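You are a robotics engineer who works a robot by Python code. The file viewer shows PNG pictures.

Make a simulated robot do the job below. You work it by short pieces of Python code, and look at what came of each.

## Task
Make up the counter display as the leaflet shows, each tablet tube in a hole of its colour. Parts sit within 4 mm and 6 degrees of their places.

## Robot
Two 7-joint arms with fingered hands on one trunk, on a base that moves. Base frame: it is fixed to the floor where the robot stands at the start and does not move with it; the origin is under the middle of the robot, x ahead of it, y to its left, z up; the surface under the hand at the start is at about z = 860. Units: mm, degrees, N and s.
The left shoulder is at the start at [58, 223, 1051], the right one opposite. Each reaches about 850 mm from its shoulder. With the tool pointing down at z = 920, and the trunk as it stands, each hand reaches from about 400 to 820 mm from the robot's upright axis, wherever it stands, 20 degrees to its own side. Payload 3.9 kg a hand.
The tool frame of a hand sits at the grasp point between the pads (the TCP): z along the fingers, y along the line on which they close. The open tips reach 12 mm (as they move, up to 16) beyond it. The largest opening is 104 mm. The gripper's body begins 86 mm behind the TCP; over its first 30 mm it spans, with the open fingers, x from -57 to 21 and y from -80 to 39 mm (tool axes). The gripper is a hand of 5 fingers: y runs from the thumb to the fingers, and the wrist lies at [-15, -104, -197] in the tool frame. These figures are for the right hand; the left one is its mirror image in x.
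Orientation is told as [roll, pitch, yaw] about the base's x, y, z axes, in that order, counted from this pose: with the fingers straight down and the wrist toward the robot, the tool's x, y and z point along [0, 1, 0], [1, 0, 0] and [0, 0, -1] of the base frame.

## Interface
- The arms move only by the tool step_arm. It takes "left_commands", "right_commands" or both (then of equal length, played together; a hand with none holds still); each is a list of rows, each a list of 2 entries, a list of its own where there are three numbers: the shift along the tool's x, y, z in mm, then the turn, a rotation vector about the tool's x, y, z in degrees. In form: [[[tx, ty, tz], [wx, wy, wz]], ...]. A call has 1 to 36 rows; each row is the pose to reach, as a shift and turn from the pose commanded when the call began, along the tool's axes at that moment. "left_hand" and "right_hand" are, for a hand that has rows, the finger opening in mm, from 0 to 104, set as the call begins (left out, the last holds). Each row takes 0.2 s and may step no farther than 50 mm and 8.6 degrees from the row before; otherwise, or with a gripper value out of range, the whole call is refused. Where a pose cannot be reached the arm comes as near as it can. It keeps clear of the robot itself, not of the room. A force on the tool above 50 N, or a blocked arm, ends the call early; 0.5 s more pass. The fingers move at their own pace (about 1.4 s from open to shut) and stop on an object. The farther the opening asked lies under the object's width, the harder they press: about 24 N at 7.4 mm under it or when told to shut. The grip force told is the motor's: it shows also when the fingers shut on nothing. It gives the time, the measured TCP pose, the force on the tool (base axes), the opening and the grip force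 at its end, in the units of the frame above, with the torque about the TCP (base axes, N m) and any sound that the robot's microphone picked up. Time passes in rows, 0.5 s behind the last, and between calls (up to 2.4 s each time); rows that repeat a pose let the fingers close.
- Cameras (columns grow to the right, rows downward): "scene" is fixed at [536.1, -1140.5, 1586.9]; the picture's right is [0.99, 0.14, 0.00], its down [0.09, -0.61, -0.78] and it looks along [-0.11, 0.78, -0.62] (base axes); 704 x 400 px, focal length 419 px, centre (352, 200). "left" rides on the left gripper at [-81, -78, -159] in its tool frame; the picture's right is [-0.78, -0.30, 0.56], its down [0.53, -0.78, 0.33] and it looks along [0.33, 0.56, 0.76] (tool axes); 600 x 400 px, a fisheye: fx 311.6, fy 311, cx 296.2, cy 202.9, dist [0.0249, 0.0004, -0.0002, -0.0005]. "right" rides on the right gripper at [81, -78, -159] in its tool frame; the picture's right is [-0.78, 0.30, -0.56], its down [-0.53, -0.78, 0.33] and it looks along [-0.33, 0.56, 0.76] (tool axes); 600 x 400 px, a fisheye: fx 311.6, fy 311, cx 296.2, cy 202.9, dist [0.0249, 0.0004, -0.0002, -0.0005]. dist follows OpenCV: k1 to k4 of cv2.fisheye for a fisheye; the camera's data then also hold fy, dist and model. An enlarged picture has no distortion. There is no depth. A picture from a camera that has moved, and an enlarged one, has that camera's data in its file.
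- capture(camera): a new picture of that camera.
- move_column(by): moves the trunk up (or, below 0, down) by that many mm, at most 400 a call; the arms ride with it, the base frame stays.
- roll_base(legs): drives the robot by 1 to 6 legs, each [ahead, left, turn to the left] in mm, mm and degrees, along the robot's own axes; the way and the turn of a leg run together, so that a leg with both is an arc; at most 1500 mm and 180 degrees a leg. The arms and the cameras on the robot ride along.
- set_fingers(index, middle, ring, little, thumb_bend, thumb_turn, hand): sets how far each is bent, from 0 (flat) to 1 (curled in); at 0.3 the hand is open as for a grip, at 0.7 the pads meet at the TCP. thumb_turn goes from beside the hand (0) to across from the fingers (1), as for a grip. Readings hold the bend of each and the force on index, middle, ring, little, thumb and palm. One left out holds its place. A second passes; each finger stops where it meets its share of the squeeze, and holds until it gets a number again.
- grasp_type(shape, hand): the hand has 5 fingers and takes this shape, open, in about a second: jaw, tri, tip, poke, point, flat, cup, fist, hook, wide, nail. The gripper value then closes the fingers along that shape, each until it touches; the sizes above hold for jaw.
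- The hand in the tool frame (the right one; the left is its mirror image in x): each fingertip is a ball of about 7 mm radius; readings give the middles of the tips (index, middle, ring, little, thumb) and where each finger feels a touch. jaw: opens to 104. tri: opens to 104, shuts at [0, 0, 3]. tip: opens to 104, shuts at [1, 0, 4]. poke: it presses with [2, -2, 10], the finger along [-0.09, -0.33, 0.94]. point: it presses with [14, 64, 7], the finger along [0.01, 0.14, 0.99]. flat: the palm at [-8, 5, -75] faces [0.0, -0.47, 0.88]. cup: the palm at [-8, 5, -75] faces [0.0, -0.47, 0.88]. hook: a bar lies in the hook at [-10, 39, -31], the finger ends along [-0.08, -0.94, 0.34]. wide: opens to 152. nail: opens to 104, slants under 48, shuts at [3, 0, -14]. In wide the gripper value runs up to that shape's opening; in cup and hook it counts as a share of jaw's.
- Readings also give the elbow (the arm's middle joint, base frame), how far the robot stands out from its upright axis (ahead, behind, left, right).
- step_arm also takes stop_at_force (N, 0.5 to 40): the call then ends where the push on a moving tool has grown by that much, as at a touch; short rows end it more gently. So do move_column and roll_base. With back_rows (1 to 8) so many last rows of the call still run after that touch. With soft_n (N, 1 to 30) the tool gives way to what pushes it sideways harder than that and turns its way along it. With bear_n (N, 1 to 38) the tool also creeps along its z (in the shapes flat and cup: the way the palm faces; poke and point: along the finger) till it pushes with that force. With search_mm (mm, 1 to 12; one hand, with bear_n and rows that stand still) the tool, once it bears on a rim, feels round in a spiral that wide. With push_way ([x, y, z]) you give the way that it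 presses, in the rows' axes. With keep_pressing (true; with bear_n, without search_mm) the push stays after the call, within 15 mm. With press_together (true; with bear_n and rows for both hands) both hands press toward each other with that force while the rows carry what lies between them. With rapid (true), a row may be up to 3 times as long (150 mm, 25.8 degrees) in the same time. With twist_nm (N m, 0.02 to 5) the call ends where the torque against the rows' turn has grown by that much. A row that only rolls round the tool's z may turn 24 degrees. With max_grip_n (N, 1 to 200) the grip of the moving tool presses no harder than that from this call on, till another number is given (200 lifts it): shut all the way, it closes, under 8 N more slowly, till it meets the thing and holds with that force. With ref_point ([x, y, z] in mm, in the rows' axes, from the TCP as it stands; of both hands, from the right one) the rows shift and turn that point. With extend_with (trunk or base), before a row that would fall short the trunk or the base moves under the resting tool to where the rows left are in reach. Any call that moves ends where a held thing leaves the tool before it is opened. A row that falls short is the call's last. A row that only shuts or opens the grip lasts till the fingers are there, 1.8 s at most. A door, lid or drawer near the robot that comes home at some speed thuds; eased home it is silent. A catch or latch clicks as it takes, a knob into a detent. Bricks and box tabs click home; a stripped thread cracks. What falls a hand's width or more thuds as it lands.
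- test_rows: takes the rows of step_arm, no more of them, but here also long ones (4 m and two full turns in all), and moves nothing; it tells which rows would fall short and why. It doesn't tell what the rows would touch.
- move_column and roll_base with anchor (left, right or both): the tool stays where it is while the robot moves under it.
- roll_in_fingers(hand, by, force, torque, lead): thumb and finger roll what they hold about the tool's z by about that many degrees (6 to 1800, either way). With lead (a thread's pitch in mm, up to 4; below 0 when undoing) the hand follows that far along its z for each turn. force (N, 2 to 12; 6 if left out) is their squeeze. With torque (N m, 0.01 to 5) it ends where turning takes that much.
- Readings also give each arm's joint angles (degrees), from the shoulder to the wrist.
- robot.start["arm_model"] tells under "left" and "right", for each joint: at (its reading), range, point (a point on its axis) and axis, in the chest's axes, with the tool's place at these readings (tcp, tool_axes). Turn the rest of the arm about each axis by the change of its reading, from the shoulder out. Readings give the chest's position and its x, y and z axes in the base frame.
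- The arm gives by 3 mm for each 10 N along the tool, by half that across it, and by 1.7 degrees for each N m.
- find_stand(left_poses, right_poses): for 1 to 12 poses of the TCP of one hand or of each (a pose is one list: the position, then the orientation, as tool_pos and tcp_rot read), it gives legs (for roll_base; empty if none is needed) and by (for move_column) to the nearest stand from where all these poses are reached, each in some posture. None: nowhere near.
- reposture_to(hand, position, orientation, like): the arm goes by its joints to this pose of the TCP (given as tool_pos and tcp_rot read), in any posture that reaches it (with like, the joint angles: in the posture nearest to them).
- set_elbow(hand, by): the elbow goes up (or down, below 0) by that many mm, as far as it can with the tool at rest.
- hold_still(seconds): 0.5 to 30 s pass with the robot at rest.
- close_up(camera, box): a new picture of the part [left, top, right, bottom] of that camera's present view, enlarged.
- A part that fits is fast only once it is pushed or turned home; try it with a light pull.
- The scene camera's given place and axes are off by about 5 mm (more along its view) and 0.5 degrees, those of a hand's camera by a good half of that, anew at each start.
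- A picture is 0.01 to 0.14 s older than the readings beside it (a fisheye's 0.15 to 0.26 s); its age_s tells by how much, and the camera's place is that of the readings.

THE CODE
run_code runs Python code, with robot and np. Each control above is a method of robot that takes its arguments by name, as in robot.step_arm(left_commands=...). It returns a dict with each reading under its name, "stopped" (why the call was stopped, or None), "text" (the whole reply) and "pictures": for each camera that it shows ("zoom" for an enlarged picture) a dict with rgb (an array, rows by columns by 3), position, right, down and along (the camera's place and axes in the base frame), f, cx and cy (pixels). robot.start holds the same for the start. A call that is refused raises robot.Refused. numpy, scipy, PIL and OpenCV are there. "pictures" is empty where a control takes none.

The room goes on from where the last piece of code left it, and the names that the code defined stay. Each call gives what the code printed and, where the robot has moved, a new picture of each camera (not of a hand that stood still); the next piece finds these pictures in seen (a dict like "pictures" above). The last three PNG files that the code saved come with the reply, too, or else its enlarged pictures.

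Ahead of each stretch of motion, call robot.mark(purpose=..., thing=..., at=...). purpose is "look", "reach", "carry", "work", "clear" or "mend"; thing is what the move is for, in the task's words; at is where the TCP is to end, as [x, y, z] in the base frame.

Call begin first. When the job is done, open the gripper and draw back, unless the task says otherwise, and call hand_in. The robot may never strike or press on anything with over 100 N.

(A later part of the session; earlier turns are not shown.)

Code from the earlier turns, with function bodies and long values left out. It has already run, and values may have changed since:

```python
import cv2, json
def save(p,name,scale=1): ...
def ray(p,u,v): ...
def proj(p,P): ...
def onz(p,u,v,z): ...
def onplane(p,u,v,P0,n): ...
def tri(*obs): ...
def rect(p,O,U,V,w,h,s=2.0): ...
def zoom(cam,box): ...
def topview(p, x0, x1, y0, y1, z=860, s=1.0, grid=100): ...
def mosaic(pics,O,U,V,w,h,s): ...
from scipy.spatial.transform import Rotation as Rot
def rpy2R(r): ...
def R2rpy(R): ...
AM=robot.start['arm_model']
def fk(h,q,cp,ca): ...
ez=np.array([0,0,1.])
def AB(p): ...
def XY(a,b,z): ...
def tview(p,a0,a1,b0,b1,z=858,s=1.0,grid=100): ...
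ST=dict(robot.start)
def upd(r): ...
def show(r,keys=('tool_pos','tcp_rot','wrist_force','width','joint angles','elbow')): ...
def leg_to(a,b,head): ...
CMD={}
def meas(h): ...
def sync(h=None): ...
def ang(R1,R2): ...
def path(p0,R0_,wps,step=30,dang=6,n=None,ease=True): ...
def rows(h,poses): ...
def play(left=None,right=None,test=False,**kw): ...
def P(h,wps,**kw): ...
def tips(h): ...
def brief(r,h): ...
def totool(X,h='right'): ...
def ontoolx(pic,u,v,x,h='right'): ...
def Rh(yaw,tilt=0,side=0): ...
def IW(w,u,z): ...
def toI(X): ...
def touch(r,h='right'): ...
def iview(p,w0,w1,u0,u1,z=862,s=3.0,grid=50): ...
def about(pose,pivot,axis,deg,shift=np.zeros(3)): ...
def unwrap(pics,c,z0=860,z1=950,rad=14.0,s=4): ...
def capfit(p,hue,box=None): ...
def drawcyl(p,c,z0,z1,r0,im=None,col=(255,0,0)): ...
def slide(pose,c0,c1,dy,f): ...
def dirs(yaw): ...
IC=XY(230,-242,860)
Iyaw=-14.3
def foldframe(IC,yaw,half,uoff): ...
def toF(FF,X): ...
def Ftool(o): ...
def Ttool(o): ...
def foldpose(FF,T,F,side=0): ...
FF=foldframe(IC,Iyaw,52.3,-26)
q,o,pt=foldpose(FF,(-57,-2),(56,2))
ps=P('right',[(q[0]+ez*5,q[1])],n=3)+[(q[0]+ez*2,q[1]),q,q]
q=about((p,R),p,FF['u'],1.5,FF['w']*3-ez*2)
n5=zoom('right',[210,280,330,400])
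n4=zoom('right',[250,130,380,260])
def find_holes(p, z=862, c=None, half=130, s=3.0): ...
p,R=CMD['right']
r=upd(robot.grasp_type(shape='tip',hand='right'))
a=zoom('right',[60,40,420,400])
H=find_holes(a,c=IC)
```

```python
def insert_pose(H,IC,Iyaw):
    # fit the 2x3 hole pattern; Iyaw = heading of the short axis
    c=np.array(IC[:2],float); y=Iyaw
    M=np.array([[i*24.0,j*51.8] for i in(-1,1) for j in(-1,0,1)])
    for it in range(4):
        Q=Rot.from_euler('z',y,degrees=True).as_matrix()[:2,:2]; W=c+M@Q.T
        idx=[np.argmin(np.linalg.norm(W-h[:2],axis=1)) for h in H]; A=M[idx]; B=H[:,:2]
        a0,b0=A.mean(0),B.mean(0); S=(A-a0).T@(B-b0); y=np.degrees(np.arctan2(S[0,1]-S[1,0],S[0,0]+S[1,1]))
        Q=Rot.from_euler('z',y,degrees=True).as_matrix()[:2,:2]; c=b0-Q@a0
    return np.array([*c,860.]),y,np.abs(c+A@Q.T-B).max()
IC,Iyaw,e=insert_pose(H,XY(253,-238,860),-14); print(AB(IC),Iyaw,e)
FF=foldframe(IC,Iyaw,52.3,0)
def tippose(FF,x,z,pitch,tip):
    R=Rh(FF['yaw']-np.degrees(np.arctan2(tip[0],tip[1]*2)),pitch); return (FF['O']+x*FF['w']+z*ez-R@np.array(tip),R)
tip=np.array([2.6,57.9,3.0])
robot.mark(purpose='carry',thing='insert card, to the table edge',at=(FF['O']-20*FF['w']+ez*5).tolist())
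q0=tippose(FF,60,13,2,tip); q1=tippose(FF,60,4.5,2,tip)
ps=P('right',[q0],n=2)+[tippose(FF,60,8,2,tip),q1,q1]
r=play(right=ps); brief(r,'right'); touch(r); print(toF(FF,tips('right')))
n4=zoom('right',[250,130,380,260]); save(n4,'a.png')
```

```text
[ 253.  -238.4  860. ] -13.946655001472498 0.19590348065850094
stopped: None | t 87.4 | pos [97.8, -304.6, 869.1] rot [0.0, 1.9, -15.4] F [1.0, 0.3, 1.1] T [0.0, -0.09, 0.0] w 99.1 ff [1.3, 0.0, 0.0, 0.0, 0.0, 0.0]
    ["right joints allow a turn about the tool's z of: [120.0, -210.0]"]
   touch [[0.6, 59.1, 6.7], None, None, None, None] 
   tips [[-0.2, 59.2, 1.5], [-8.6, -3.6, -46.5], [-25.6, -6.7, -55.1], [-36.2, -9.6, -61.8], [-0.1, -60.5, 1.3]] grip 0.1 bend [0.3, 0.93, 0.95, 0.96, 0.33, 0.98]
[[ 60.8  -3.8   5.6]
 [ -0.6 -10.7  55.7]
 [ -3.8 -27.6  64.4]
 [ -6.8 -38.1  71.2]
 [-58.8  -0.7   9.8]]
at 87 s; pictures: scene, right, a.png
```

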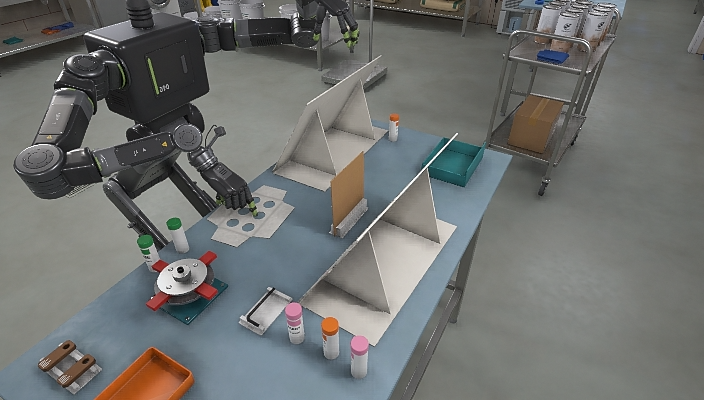

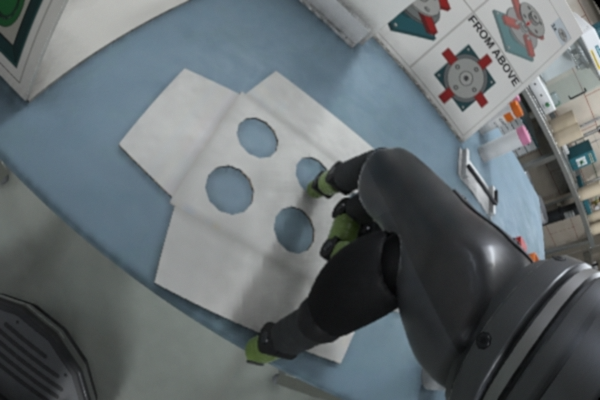

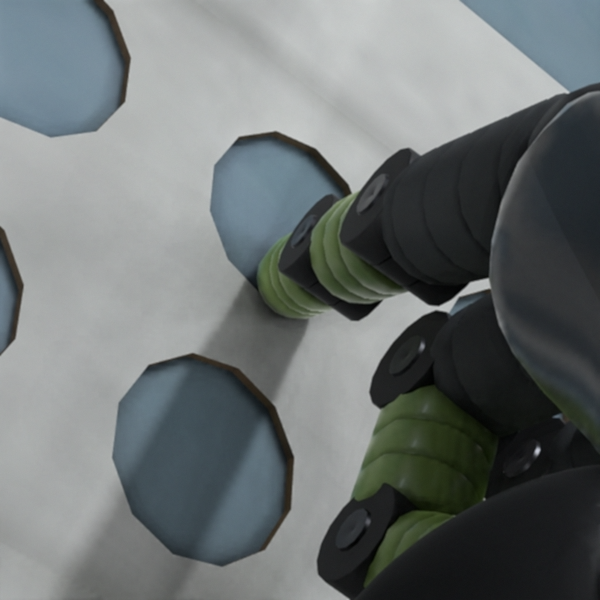

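```python
tip=np.array([-0.2,59.2,1.5])
ps=[tippose(FF,x,z,pt,tip) for x,z,pt in[(60.5,4,2),(60.5,2,2),(58,1,2),(53,1,1.5),(47,1,0.5),(41,1,-2),(37,1,-4.5),(36,1,-6),(36,1,-6)]]
r=play(right=ps); brief(r,'right'); touch(r)
a=zoom('right',[60,40,420,400]); H=find_holes(a,c=IC); IC,Iyaw,e=insert_pose(H,IC-24*FF['w'],Iyaw); print(AB(IC),Iyaw,e,len(H))
FF=foldframe(IC,Iyaw,52.3,0); print(toF(FF,tips('right')))
n5=zoom('right',[210,280,330,400]); n4=zoom('right',[250,130,380,260]); save(np.hstack([n4['rgb'],n5['rgb']]),'a.png')
```

```text
stopped: None | t 89.5 | pos [76.8, -297.7, 860.9] rot [-0.1, -6.4, -13.8] F [2.9, -0.7, 6.3] T [-0.04, -0.31, 0.03] w 103.9 ff [6.1, 0.0, 0.1, 0.0, 0.8, 0.0]
    ["right joints allow a turn about the tool's z of: [100.0, -230.0]"]
   touch [[-0.1, 57.1, 6.4], None, None, None, [0.6, -50.3, -6.9]] 
   tips [[-0.2, 59.2, 1.5], [-8.6, -3.6, -46.5], [-25.6, -6.7, -55.1], [-36.2, -9.6, -61.8], [1.1, -60.5, 0.8]] grip 0.0 bend [0.3, 0.93, 0.95, 0.96, 0.29, 0.97]
[ 226.2 -241.7  860. ] -13.865361732602073 0.081602329745607 3
[[ 65.6  -0.8   6. ]
 [ -2.1  -9.2  46.7]
 [ -6.2 -26.2  55. ]
 [ -9.8 -36.8  61.3]
 [-53.4   0.4  -6.6]]
at 90 s; pictures: scene, right, a.png
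```

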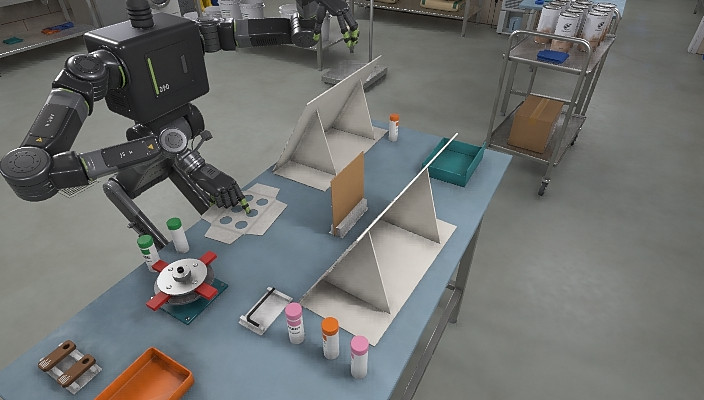

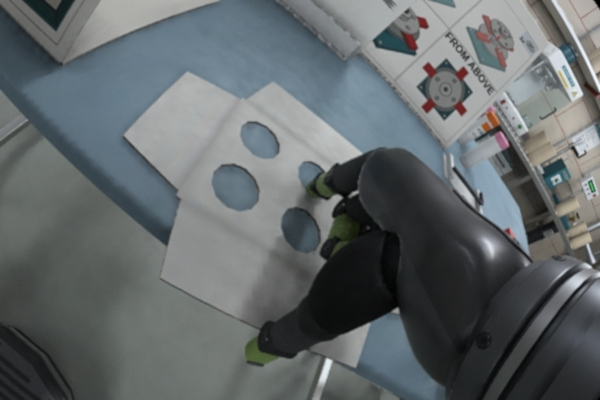

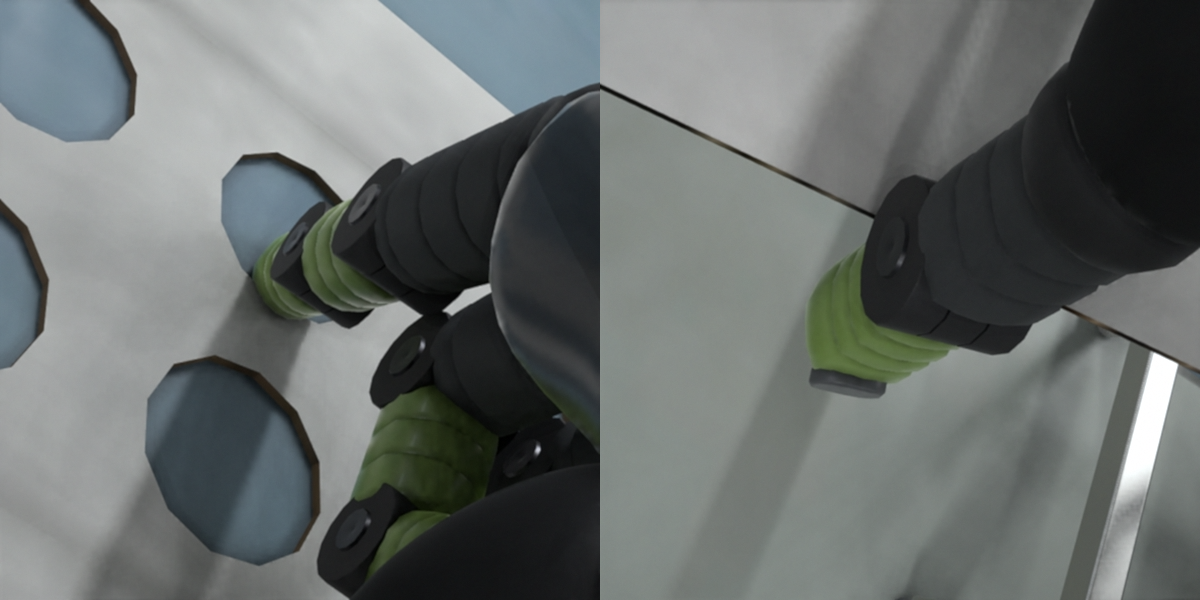

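```python
def Itool(o): return np.array([o/2+7.5,np.interp(o,[40,70,104],[4,3.5,1.5])])
def Ctool(o): return np.array([-(o/2+7.5)+np.interp(o,[40,70,104],[5,7,10]),np.interp(o,[40,70,104],[3.2,3.3,1])-8])
def fpose(FF,phi,A=(64.5,5.5),dz=0):
    E=np.array([-45*np.cos(np.radians(phi)),1+45*np.sin(np.radians(phi))]); d=np.array(A)-E; L=np.linalg.norm(d)
    os_=np.linspace(5,110,400); o=float(np.interp(L,[np.linalg.norm(Itool(x)-Ctool(x)) for x in os_],os_))
    dt=Itool(o)-Ctool(o); pitch=np.degrees(np.arctan2(-d[1],d[0])-np.arctan2(dt[1],dt[0]))
    R=Rh(FF['yaw'],pitch); p=FF['O']+A[0]*FF['w']+(A[1]+dz)*ez-R@np.array([0,*Itool(o)])
    return (p,R),o,pitch
for ph in(0,15,30,45,60,75,90,105,125,135): q,o,pt=fpose(FF,ph); print(ph,round(o,1),round(pt,1),toF(FF,q[0]))
print('cmd',toF(FF,CMD['right'][0]))
robot.mark(purpose='work',thing='fold the near leg of the insert',at=fpose(FF,125)[0][0].tolist())
p,R=CMD['right']
r=play(right=[(p-ez*2.5,R),(p-ez*5,R),(p-ez*5,R)]); brief(r,'right')
r=play(right=[CMD['right']]*3,right_hand=84,max_grip_n=10); brief(r,'right'); touch(r); print(toF(FF,tips('right')))
n5=zoom('right',[210,280,330,400]); n4=zoom('right',[250,130,380,260]); save(np.hstack([n4['rgb'],n5['rgb']]),'a.png')
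```

```text
0 104.3 -6.8 [ 5.1 -0.  -0.1]
15 102.8 -0.7 [ 5.6 -0.   6.3]
30 99.3 5.2 [ 7.8  0.  12.5]
45 93.9 11.0 [11.5 -0.  18. ]
60 86.7 16.5 [16.5 -0.  22.4]
75 77.8 21.6 [22.4  0.  25.4]
90 67.5 25.9 [28.9  0.  26.7]
105 56.2 29.0 [35.2  0.  26. ]
125 39.7 29.9 [42.8  0.  22.6]
135 31.7 28.0 [45.8  0.  20. ]
cmd [ 3.9 -0.1 -3.7]
stopped: None | t 90.6 | pos [75.6, -296.7, 857.6] rot [-0.1, -7.3, -13.8] F [0.3, -0.6, 13.2] T [-0.17, -0.63, 0.0] w 103.8 ff [12.3, 0.0, 0.0, 0.1, 2.0, 0.0]
    ["right joints allow a turn about the tool's z of: [100.0, -230.0]"]
stopped: None | t 91.8 | pos [76.3, -296.3, 858.8] rot [-0.1, -7.3, -13.7] F [-0.2, 0.7, 12.2] T [-0.13, -0.53, 0.0] w 99.7 ff [13.2, 0.1, 0.0, 0.0, 5.0, 0.0]
    ["right joints allow a turn about the tool's z of: [100.0, -230.0]"]
   touch [[0.0, 57.2, 5.1], None, None, None, [1.8, -47.8, -9.9]] 
   tips [[-0.2, 59.2, 1.5], [-8.2, -3.9, -53.7], [-25.3, -6.6, -62.2], [-36.1, -6.6, -66.5], [-0.8, -57.6, 2.5]] grip 6.2 bend [0.29, 0.97, 0.99, 1.0, 0.33, 0.97]
[[ 64.7   0.5   4.8]
 [ -4.9  -7.6  51.6]
 [ -8.6 -24.7  59.7]
 [ -9.1 -35.5  64. ]
 [-51.   -0.4 -11. ]]
at 92 s; pictures: scene, right, a.png
```

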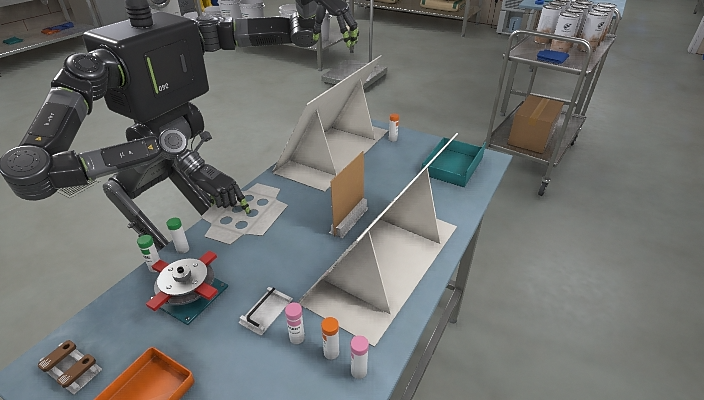

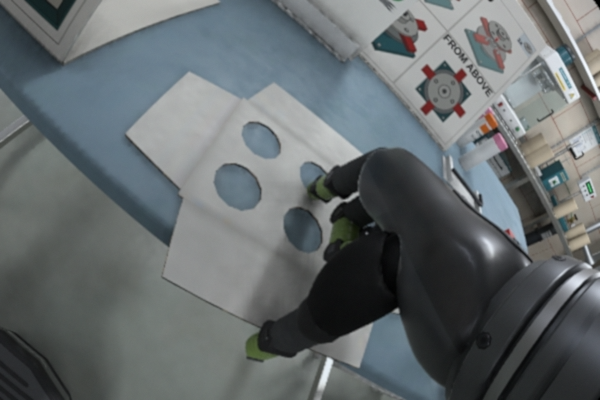

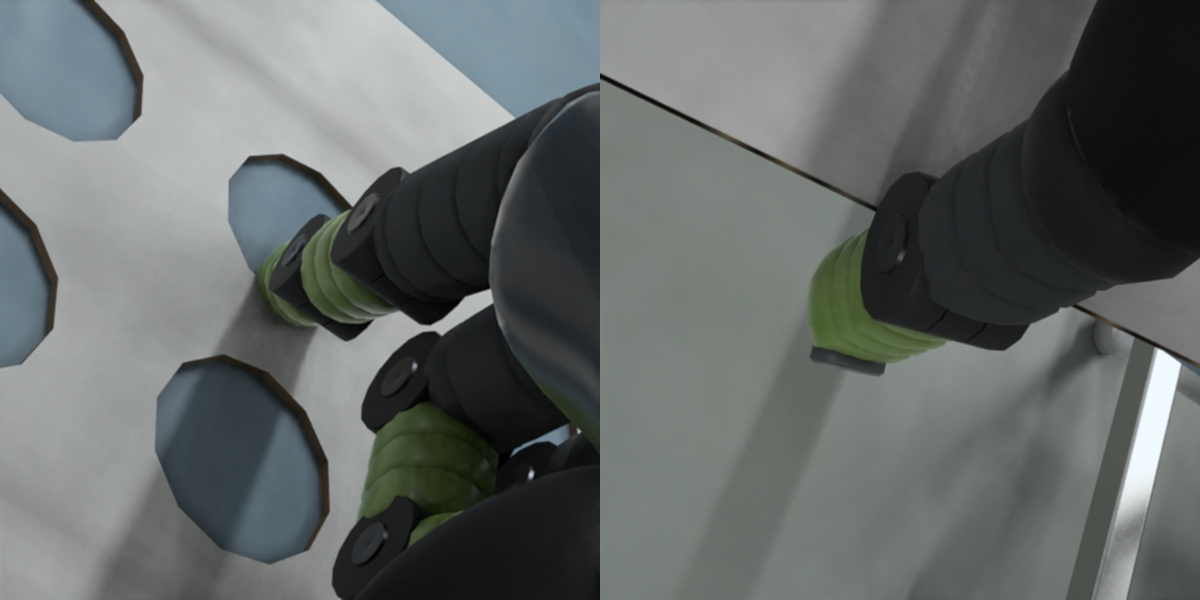

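```python
def fp(FF,phi,dz=-8.7,dx=0,dp=0):
    q,o,pt=fpose(FF,phi,dz=dz); A=FF['O']+64.5*FF['w']+(5.5+dz)*ez
    return about(q,A,FF['u'],dp,FF['w']*dx)
ps=[fp(FF,ph,dx=dx-1.2,dp=0.8) for ph,dx in[(3,0),(8,0.3),(14,0.6),(20,1),(26,1.3),(32,1.6),(38,2),(43,2),(46,2)]]
r=play(right=ps); brief(r,'right'); touch(r); print(toF(FF,tips('right')))
n5=zoom('right',[130,130,400,400]); save(n5,'a.png',1.3)
n1=zoom('scene',[180,160,310,255]); save(n1,'b.png',2)
```

```text
stopped: stopped in row 8 (right hand): the held thing left the tool; the commanded pose is now the measured one | t 93.7 | pos [83.8, -297.9, 875.1] rot [0.0, 4.6, -14.0] F [2.2, -0.7, 6.1] T [-0.02, -0.26, -0.02] w 95.0 ff [5.5, 0.1, 0.0, 0.0, 0.1, 0.0]
    ["right joints allow a turn about the tool's z of: [120.0, -210.0]", 'stopped in row 8 (right hand): the held thing left the tool; the commanded pose is now the measured one']
   touch [[1.8, 45.4, 10.6], None, None, None, None] 
   tips [[-0.1, 41.0, 6.7], [-9.4, -2.8, -56.2], [-24.6, -5.0, -63.0], [-37.3, -5.7, -69.3], [0.1, -41.8, 6.1]] grip 10.8 bend [0.39, 0.99, 1.0, 1.0, 0.34, 0.98]
[[ 53.8   0.6   5.1]
 [ 15.1  -8.6  71.3]
 [ 13.5 -23.8  78.3]
 [ 13.2 -36.5  84.6]
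 [-28.7   1.   12.4]]
at 95 s; pictures: scene, right, a.png, b.png
```

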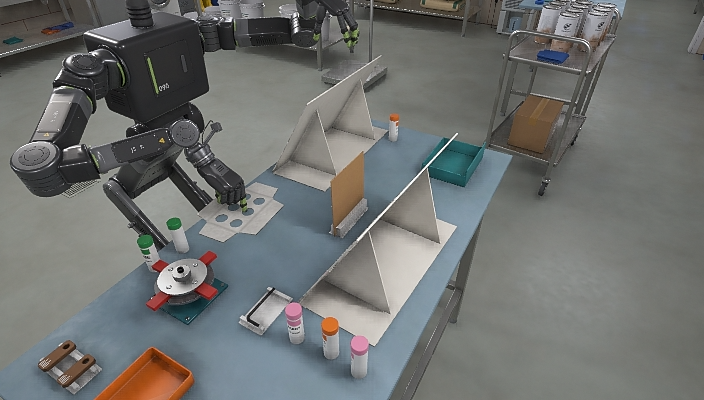

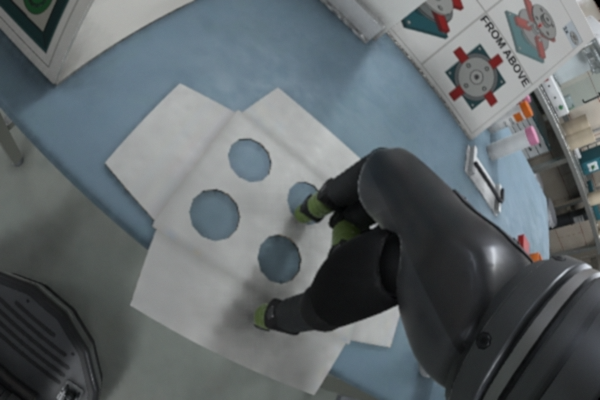

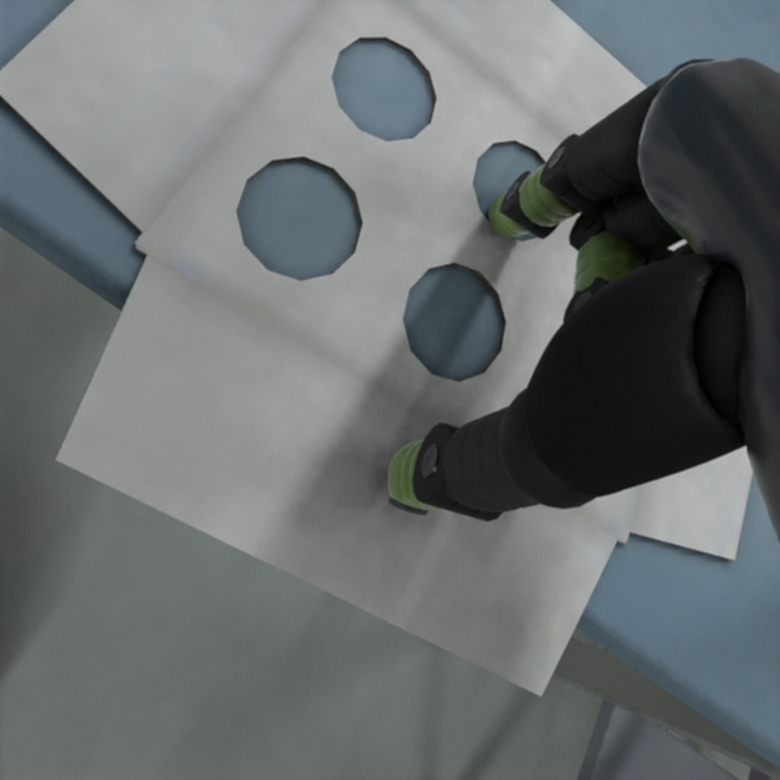

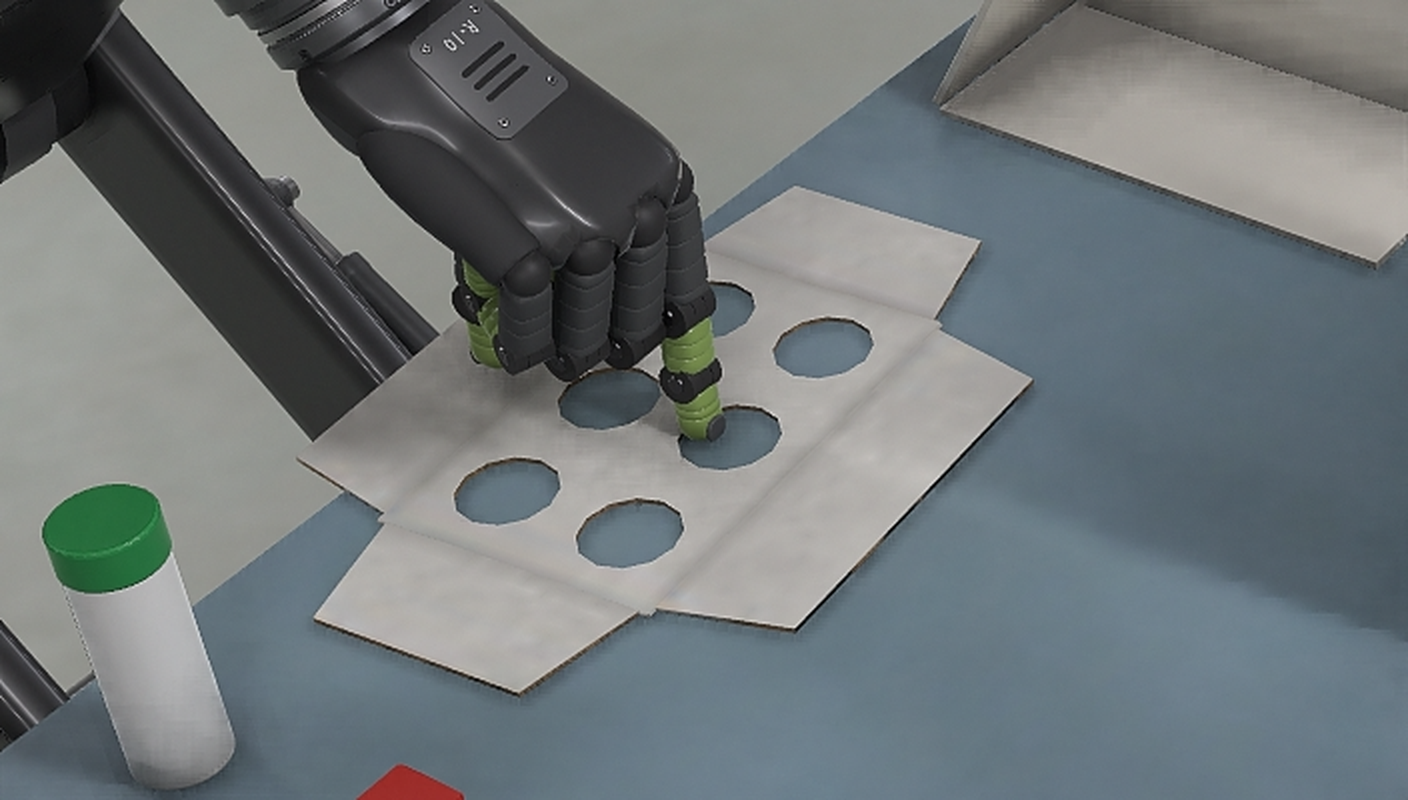

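```python
a=zoom('right',[60,40,420,400]); H=find_holes(a,c=IC); IC,Iyaw,e=insert_pose(H,IC-11*FF['w'],Iyaw); print(AB(IC),Iyaw,e,len(H))
FF=foldframe(IC,Iyaw,52.3,0)
robot.mark(purpose='mend',thing='insert card, hold the deck',at=(IC+ez*12).tolist())
sync('right'); p,R=CMD['right']
r=play(right=P('right',[(p+ez*30,R)],n=3),right_hand=100); sync('right'); brief(r,'right')
r=upd(robot.grasp_type(shape='flat',hand='left')); print(r['left_fingertips'],r['left_bend'])
a=zoom('right',[60,40,420,400]); H=find_holes(a,c=IC); IC,Iyaw,e=insert_pose(H,IC,Iyaw); print(AB(IC),Iyaw,e,len(H))
FF=foldframe(IC,Iyaw,52.3,0)
save(tview(a,80,380,-420,-80,z=862,s=3,grid=50),'a.png')
```

```text
[ 211.1 -243.6  860. ] -16.932510668316983 0.35573476155963135 3
stopped: None | t 98.8 | pos [82.0, -298.8, 902.9] rot [-0.1, 5.4, -13.8] F [1.0, 0.9, 0.1] T [-0.01, 0.0, 0.01] w 95.2 ff [0.1, 0.0, 0.1, 0.1, 0.0, 0.0]
    ["right joints allow a turn about the tool's z of: [120.0, -210.0]"]
[[-11.3, 92.7, -20.6], [10.0, 101.3, -13.8], [31.6, 92.1, -17.1], [53.6, 71.0, -30.9], [-48.4, 52.1, -46.1]] [0.02, 0.04, 0.06, 0.07, 0.33, 0.07]
[ 209.6 -242.9  860. ] -17.81129982695235 0.1996725676664255 4
at 100 s; pictures: scene, right, left, a.png
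```

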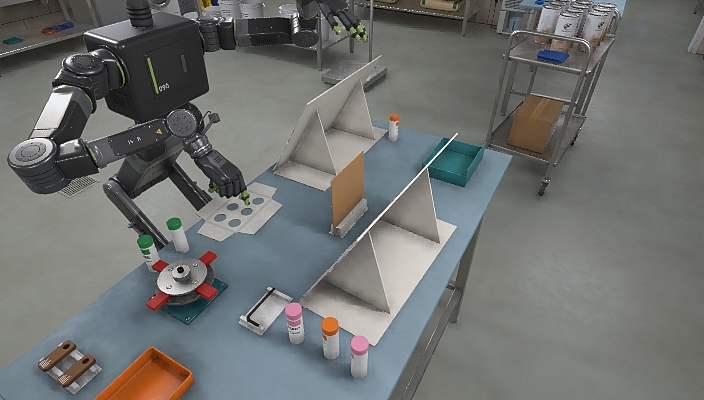

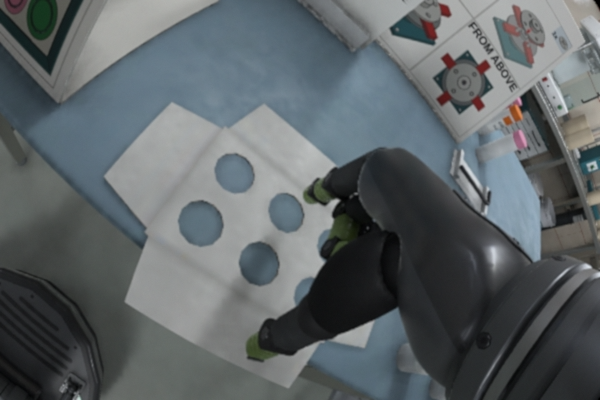

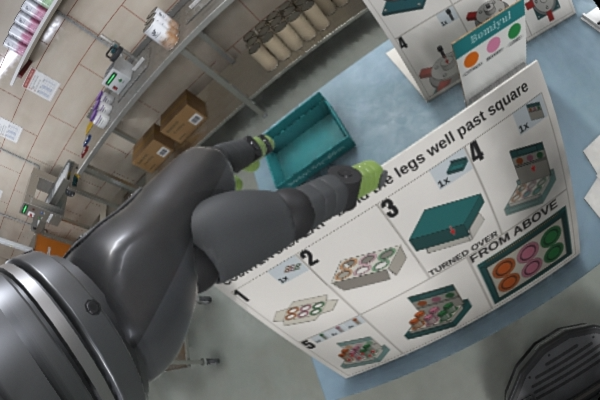

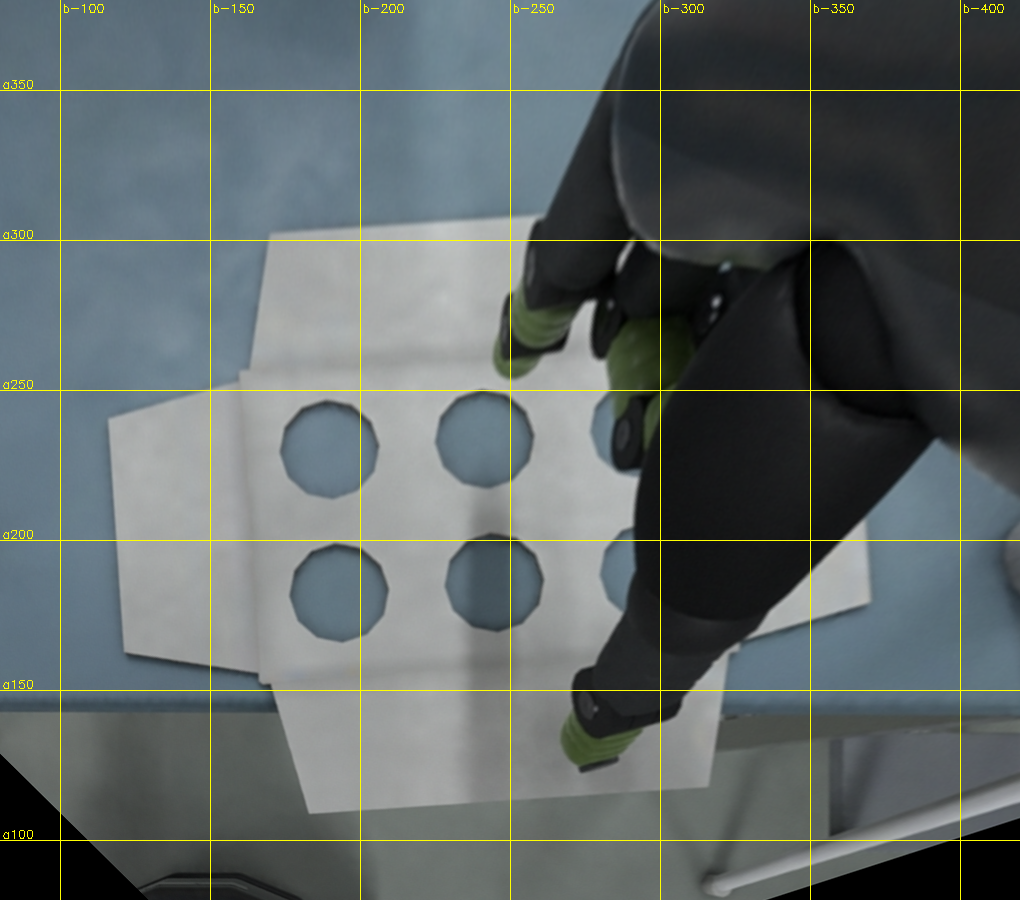

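```python
def ik(h,p,R,q0,cp,ca,it=60,qref=None):
    q=np.array(q0,float); lo,hi=np.array(AM[h]['range']).T
    for i in range(it):
        pp,RR,pts,axs=fk(h,q,cp,ca); u,_,vt=np.linalg.svd(RR); RR=u@vt
        e=np.r_[(p-pp)/200,Rot.from_matrix(R@RR.T).as_rotvec()]
        J=np.vstack([np.cross(axs,pp-pts).T/200,axs.T])
        Ji=J.T@np.linalg.inv(J@J.T+1e-3*np.eye(6)); dq=Ji@e
        mid=(lo+hi)/2; g=-((q-mid)/((hi-lo)/2))**5*0.3
        dq+= (np.eye(7)-Ji@J)@g*(1 if i<it-10 else 0)
        dq*=min(1,0.3/max(1e-9,np.abs(dq).max())); q=np.clip(q+np.degrees(dq),lo,hi)
    pp,RR,pts,axs=fk(h,q,cp,ca)
    return q,np.linalg.norm(pp-p),pts
def chest_at(a,b,head=-21.6,z=None):
    x,y,h=ST['robot x, y, heading']; Q=Rot.from_euler('z',head-h,degrees=True).as_matrix()
    cp=Q@(np.array(ST['chest position'])-[x,y,0])+XY(a,b,0); ca=(Q@np.array(ST['chest axes']).T).T
    if z: cp[2]=z
    return cp,ca
MT=np.array([10.0,101.3,-13.8])
def pushpt(FF,phi,r=34,off=9):
    f=np.radians(phi); return FF['O']+FF['w']*(-r*np.cos(f)-off*np.sin(f))+ez*(1+r*np.sin(f)-off*np.cos(f))
def pushpose(FF,X,yaw=-12,pitch=-36):
    R=Rh(FF['yaw']+yaw,pitch); return (X-R@MT,R)
hold=(IC+ez*12,Rh(Iyaw+85))
Lp=[pushpose(FF,pushpt(FF,0)-FF['w']*25-ez*10),pushpose(FF,pushpt(FF,90)),pushpose(FF,pushpt(FF,130))]
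fmt=lambda q:[*q[0].round(1).tolist(),*R2rpy(q[1]).round(1).tolist()]
print(robot.find_stand(left_poses=[fmt(q) for q in Lp],right_poses=[fmt(hold),fmt((IC+ez*12,Rh(Iyaw)))])['text'])
for a_,b_ in[(-265,-52),(-330,-150),(-340,-230),(-360,-280)]:
    cp,ca=chest_at(a_,b_); print('stand',a_,b_)
    for q in Lp[::2]:
        s,e,pts=ik('left',*q,[40,30,-40,100,30,-20,0],cp,ca); print('  L',s,round(e,1),'elbow',AB(pts[3]),'wrist',AB(pts[5]))
    s,e,pts=ik('right',*hold,[70,60,-70,80,100,-70,-60],cp,ca); print('  R',s,round(e,1),'elbow',AB(pts[3]),'wrist',AB(pts[5]))
```

```text
legs: [[0.0, -75.0, 0.0]]
by: 0.0
stand -265 -52
  L [  1.5 -11.9 -76.3  87.7 -72.9 -71.8  74.3] 0.0 elbow [-244.    87.1  842.6] wrist [-172.2 -206.   869.5]
  L [ 14.8 -12.3 -73.7  92.  -58.3 -75.3  66.7] 0.0 elbow [-170.4   84.9  851.2] wrist [ -98.4 -201.2  920.3]
  R [ 62.9  48.2 -61.5  88.9 100.9 -73.2 -57.2] 0.0 elbow [ -35.9 -505.1 1051.7] wrist [ 222.3 -347.5 1069.3]
stand -330 -150
  L [  2.7   1.6 -65.1 102.6 -63.6 -63.   67.6] 0.0 elbow [-298.2   66.8  831.3] wrist [-172.2 -206.1  869.5]
  L [ 16.1   1.1 -62.4 103.9 -48.5 -67.   60.5] 0.0 elbow [-221.8   64.3  842.3] wrist [ -98.4 -201.2  920.3]
  R [ 68.9  28.5 -63.8  70.9  95.4 -73.5 -55.4] 0.0 elbow [ -31.7 -511.2 1047. ] wrist [ 222.3 -347.5 1069.3]
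stand -340 -230
  L [ -4.7  10.5 -53.8 113.1 -59.6 -53.3  62.6] 0.0 elbow [-346.9   39.1  835.4] wrist [-172.2 -206.1  869.5]
  L [  8.8   9.5 -51.  113.7 -43.1 -58.6  53.1] 0.0 elbow [-270.    34.1  836.6] wrist [ -98.4 -201.2  920.3]
  R [ 70.9  17.3 -65.5  64.   91.7 -71.3 -51.4] 0.0 elbow [ -18.  -530.9 1048.1] wrist [ 222.3 -347.5 1069.3]
stand -360 -280
  L [ -8.5  13.4 -43.4 116.6 -52.7 -45.1  57.2] 0.0 elbow [-384.8    7.9  840.7] wrist [-172.2 -206.1  869.4]
  L [  6.1  13.1 -41.8 116.2 -35.7 -52.2  47.5] 0.0 elbow [-303.     6.8  838.6] wrist [ -98.4 -201.2  920.3]
  R [ 73.4   7.  -65.4  50.9  90.6 -70.7 -54.2] 0.0 elbow [ -24.7 -522.6 1058.3] wrist [ 222.3 -347.5 1069.3]
at 100 s; pictures: scene
```

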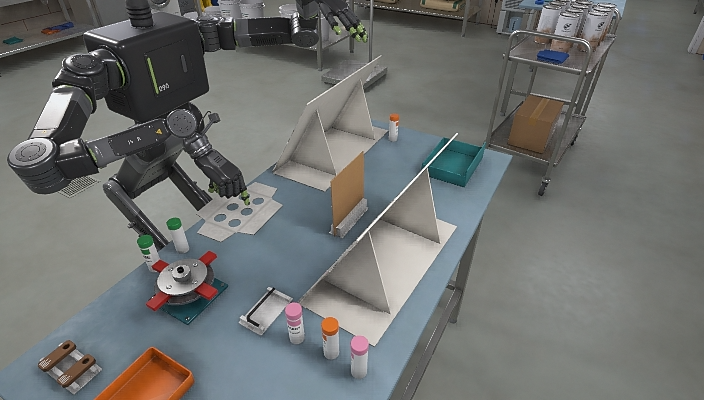

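```python
robot.mark(purpose='reach',thing='insert card, deck and near leg',at=(IC+ez*12).tolist())
r=upd(robot.roll_base(legs=[leg_to(-365,-250,-21.6)],anchor='right')); show(r); sync()
PY,PP=-20,-32
startL=pushpose(FF,pushpt(FF,0)-FF['w']*35-ez*8,PY,PP)
pl=P('left',[(XY(40,-60,1060),Rh(-30,-18)),startL],step=35,dang=6)
hov=(IC+ez*26,Rh(Iyaw+88))
pr=path(*CMD['right'],[hov],n=len(pl))
print(len(pl),play(left=pl,right=pr,test=True))
```

```text
stopped: None t 104.8
left {'tool_pos': [139.6, -54.9, 1203.9], 'tcp_rot': [-0.1, 0.1, -21.8], 'wrist_force': [-0.4, -0.7, -0.5], 'width': 0.0, 'joint angles': [91.0, 37.4, -37.6, 94.9, 59.3, -115.1, 36.3], 'elbow': [-3.8, 177.2, 1166.8]}
right {'tool_pos': [82.2, -297.4, 902.9], 'tcp_rot': [-0.2, 5.4, -13.7], 'wrist_force': [-0.2, -0.9, -0.5], 'width': 95.2, 'joint angles': [76.1, 16.0, -75.6, 86.5, 46.0, -82.0, 59.3], 'elbow': [-232.3, -490.2, 1074.1]}
base [-432.7, -95.3, -21.8] chest [-442.1, -89.6, 1161.9] travel [-276.0, 115.0] 
20 left hand would fall short: row 8, 9, 10, 11, 12, 13, 14, 15, 16, 17, 18, 19, 20 (row 8: joint 4 at its end (1 is at the shoulder); short by 7.0 mm and 1.0 degrees; another posture of the arm reaches the last pose; with extend_with the robot looks for a place from which the rows are in reach)
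left fingertips at the last pose, as now bent (base frame): [[-32.0, -277.0, 848.0], [-9.0, -267.0, 853.0], [-5.0, -244.0, 852.0], [-11.0, -211.0, 847.0], [-86.0, -272.0, 850.0]]
right fingertips at the last pose, as now bent (base frame): [[124.0, -252.0, 882.0], [112.0, -311.0, 933.0], [126.0, -319.0, 941.0], [137.0, -325.0, 948.0], [85.0, -358.0, 884.0]]
at 105 s; pictures: scene, left
```

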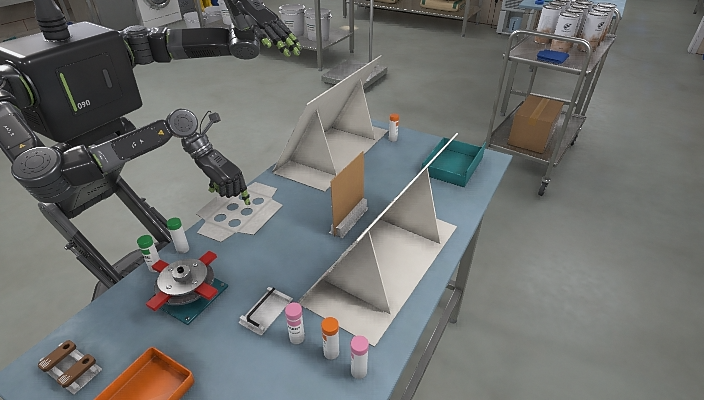

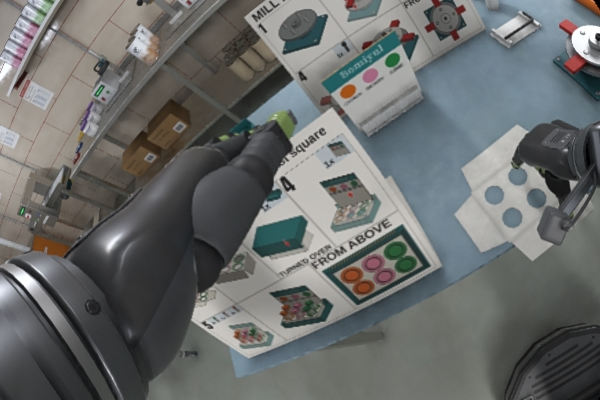

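```python
for wp in [[(XY(85,-130,1010),Rh(-34,-15)),(XY(45,-190,900),Rh(-38,-26))],[(XY(70,-140,980),Rh(-34,-15))],[(XY(90,-120,980),Rh(-30,-15)),(XY(45,-180,880),Rh(-36,-24))]]:
    pl=P('left',wp+[startL],step=35,dang=6)
    pr=path(*CMD['right'],[hov],n=len(pl)-2)
    print(len(pl),play(left=pl,right=pr,test=True).split('\n')[0])
    q=ST['left_joint angles']
    for pp in pl[1::3]+[pl[-1]]:
        q,e,pts=ik('left',*pp,q,ST['chest position'],ST['chest axes'],it=15); print('   ',q,round(e,1),'tip',AB(pp[0]+pp[1]@MT))
```

```text
19 every row is in reach
    [  95.4   46.   -53.   102.6   68.5 -102.3   44.7] 0.0 tip [ 241.7  -11.6 1193.5]
    [ 92.8  50.8 -62.3 117.2  65.3 -90.8  55. ] 0.0 tip [ 219.8  -58.9 1141. ]
    [ 86.1  50.7 -71.5 130.1  49.6 -82.9  66.5] 0.0 tip [ 191.2 -117.1 1075.9]
    [ 73.1  46.1 -81.8 137.5  20.8 -81.1  77.2] 0.0 tip [ 156.1 -170.9 1005.9]
    [ 56.1  39.7 -89.9 134.7  -9.6 -80.3  81.7] 0.0 tip [ 122.  -212.9  936.3]
    [ 41.5  34.3 -91.  125.5 -28.5 -76.6  83.7] 0.0 tip [  99.1 -239.   873. ]
    [ 33.   31.7 -88.  120.  -36.8 -72.6  83.6] 0.0 tip [  88.5 -250.9  844. ]
19 every row is in reach
    [  95.5   46.1  -53.1  102.5   68.7 -102.5   44.9] 0.0 tip [ 241.1  -10.2 1192.8]
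    [ 93.2  51.1 -62.6 117.1  66.1 -91.4  55.3] 0.0 tip [ 217.9  -54.4 1138.5]
    [ 86.8  51.3 -71.9 130.3  51.4 -83.9  67.2] 0.0 tip [ 188.  -108.9 1071.3]
    [ 75.2  46.3 -82.3 137.1  25.4 -82.5  77.8] 0.0 tip [ 155.5 -162.7  998.7]
    [ 58.6  39.6 -90.6 134.6  -4.8 -82.4  83.1] 0.0 tip [ 125.5 -203.5  928.1]
    [ 43.6  34.2 -92.7 125.7 -26.7 -78.   85. ] 0.0 tip [ 100.3 -236.1  870.5]
    [ 34.6  31.7 -89.6 120.  -36.5 -73.4  84.8] 0.0 tip [  88.5 -250.9  844. ]
19 every row is in reach
    [  95.2   46.1  -53.1  102.4   68.1 -102.4   44.9] 0.0 tip [ 243.    -7.8 1191.3]
    [ 92.3  51.2 -62.8 116.6  64.3 -91.2  55.7] 0.0 tip [ 224.3  -46.8 1134. ]
    [ 85.   51.6 -72.3 128.9  48.1 -83.6  68. ] 0.0 tip [ 200.   -94.8 1062.9]
    [ 72.6  47.3 -82.1 135.6  21.7 -81.6  78.3] 0.0 tip [ 166.9 -147.4  990.2]
    [ 56.6  41.1 -89.7 134.2  -6.8 -80.3  82.3] 0.0 tip [ 127.6 -197.6  925.2]
    [ 42.1  34.7 -91.3 125.5 -27.5 -76.9  84.2] 0.0 tip [ 100.9 -234.3  869.6]
    [ 33.5  31.7 -88.4 120.  -36.7 -72.8  84. ] 0.0 tip [  88.5 -250.9  844. ]
at 105 s; pictures: scene
```

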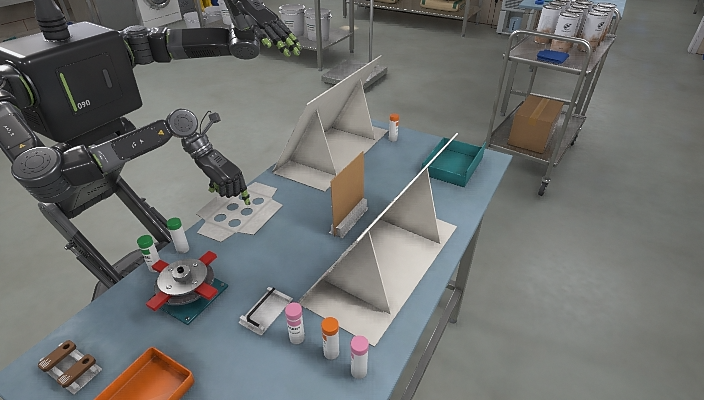

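```python
startL=pushpose(FF,pushpt(FF,0)-FF['w']*42-ez*5,PY,PP)
pl=P('left',[(XY(85,-130,1010),Rh(-34,-15)),(XY(25,-190,895),Rh(-38,-26)),startL],step=35,dang=6)
pr=path(*CMD['right'],[hov],n=len(pl)-5)
t=play(left=pl,right=pr,test=True); print(t)
if t.startswith('every'):
    r=play(left=pl,right=pr,right_hand=26,max_grip_n=200); show(r); touch(r); touch(r,'left')
    print(toF(FF,tips('right'))); print(toF(FF,tips('left')))
    n1=zoom('scene',[130,130,330,270]); save(n1,'b.png',2)
```

```text
every row is in reach
left fingertips at the last pose, as now bent (base frame): [[-39.0, -275.0, 851.0], [-16.0, -265.0, 856.0], [-11.0, -242.0, 855.0], [-18.0, -209.0, 850.0], [-93.0, -270.0, 853.0]]
right fingertips at the last pose, as now bent (base frame): [[124.0, -252.0, 882.0], [112.0, -311.0, 933.0], [126.0, -319.0, 941.0], [137.0, -325.0, 948.0], [85.0, -358.0, 884.0]]
stopped: None t 109.8
left {'tool_pos': [-85.7, -225.0, 784.8], 'tcp_rot': [0.1, -31.7, -37.6], 'wrist_force': [0.4, -0.1, -0.3], 'width': 0.0, 'joint angles': [32.3, 31.3, -87.8, 121.7, -36.9, -74.3, 82.2], 'elbow': [-137.3, 193.3, 908.7]}
right {'tool_pos': [105.6, -304.4, 885.6], 'tcp_rot': [-0.1, -0.1, 70.1], 'wrist_force': [1.3, -0.9, 0.2], 'width': 24.7, 'joint angles': [74.9, 10.5, -65.3, 51.7, 94.1, -74.1, -58.7], 'elbow': [-213.2, -466.7, 1067.0]}
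base [-432.6, -95.2, -21.8] chest [-443.8, -90.3, 1161.4] travel [-276.0, 115.0] 
   touch None 
   tips [[0.1, 19.7, 3.7], [-9.3, -3.6, -47.1], [-25.3, -7.1, -55.1], [-36.9, -9.3, -62.3], [1.3, -21.7, 2.9]] grip 0.0 bend [0.6, 0.93, 0.95, 0.96, 0.6, 1.0]
   touch None 
   tips [[-12.5, 94.0, -22.2], [10.8, 106.2, -19.1], [32.3, 96.8, -23.6], [54.6, 74.1, -33.7], [-40.6, 56.2, -47.2]] grip 0.0 bend [0.01, 0.0, 0.0, 0.02, 0.7, 0.0]
[[ 53.5  18.4  21.9]
 [ 62.   -5.3  72.7]
 [ 77.8  -9.4  80.7]
 [ 89.3 -12.   87.9]
 [ 50.8 -22.9  22.7]]
[[ -93.5  -19.2   -6.9]
 [ -74.3   -1.3   -3.1]
 [ -76.8   22.5   -4.2]
 [ -92.5   51.8   -7.5]
 [-145.6  -30.3   -5.6]]
at 110 s; pictures: scene, right, left, b.png
```

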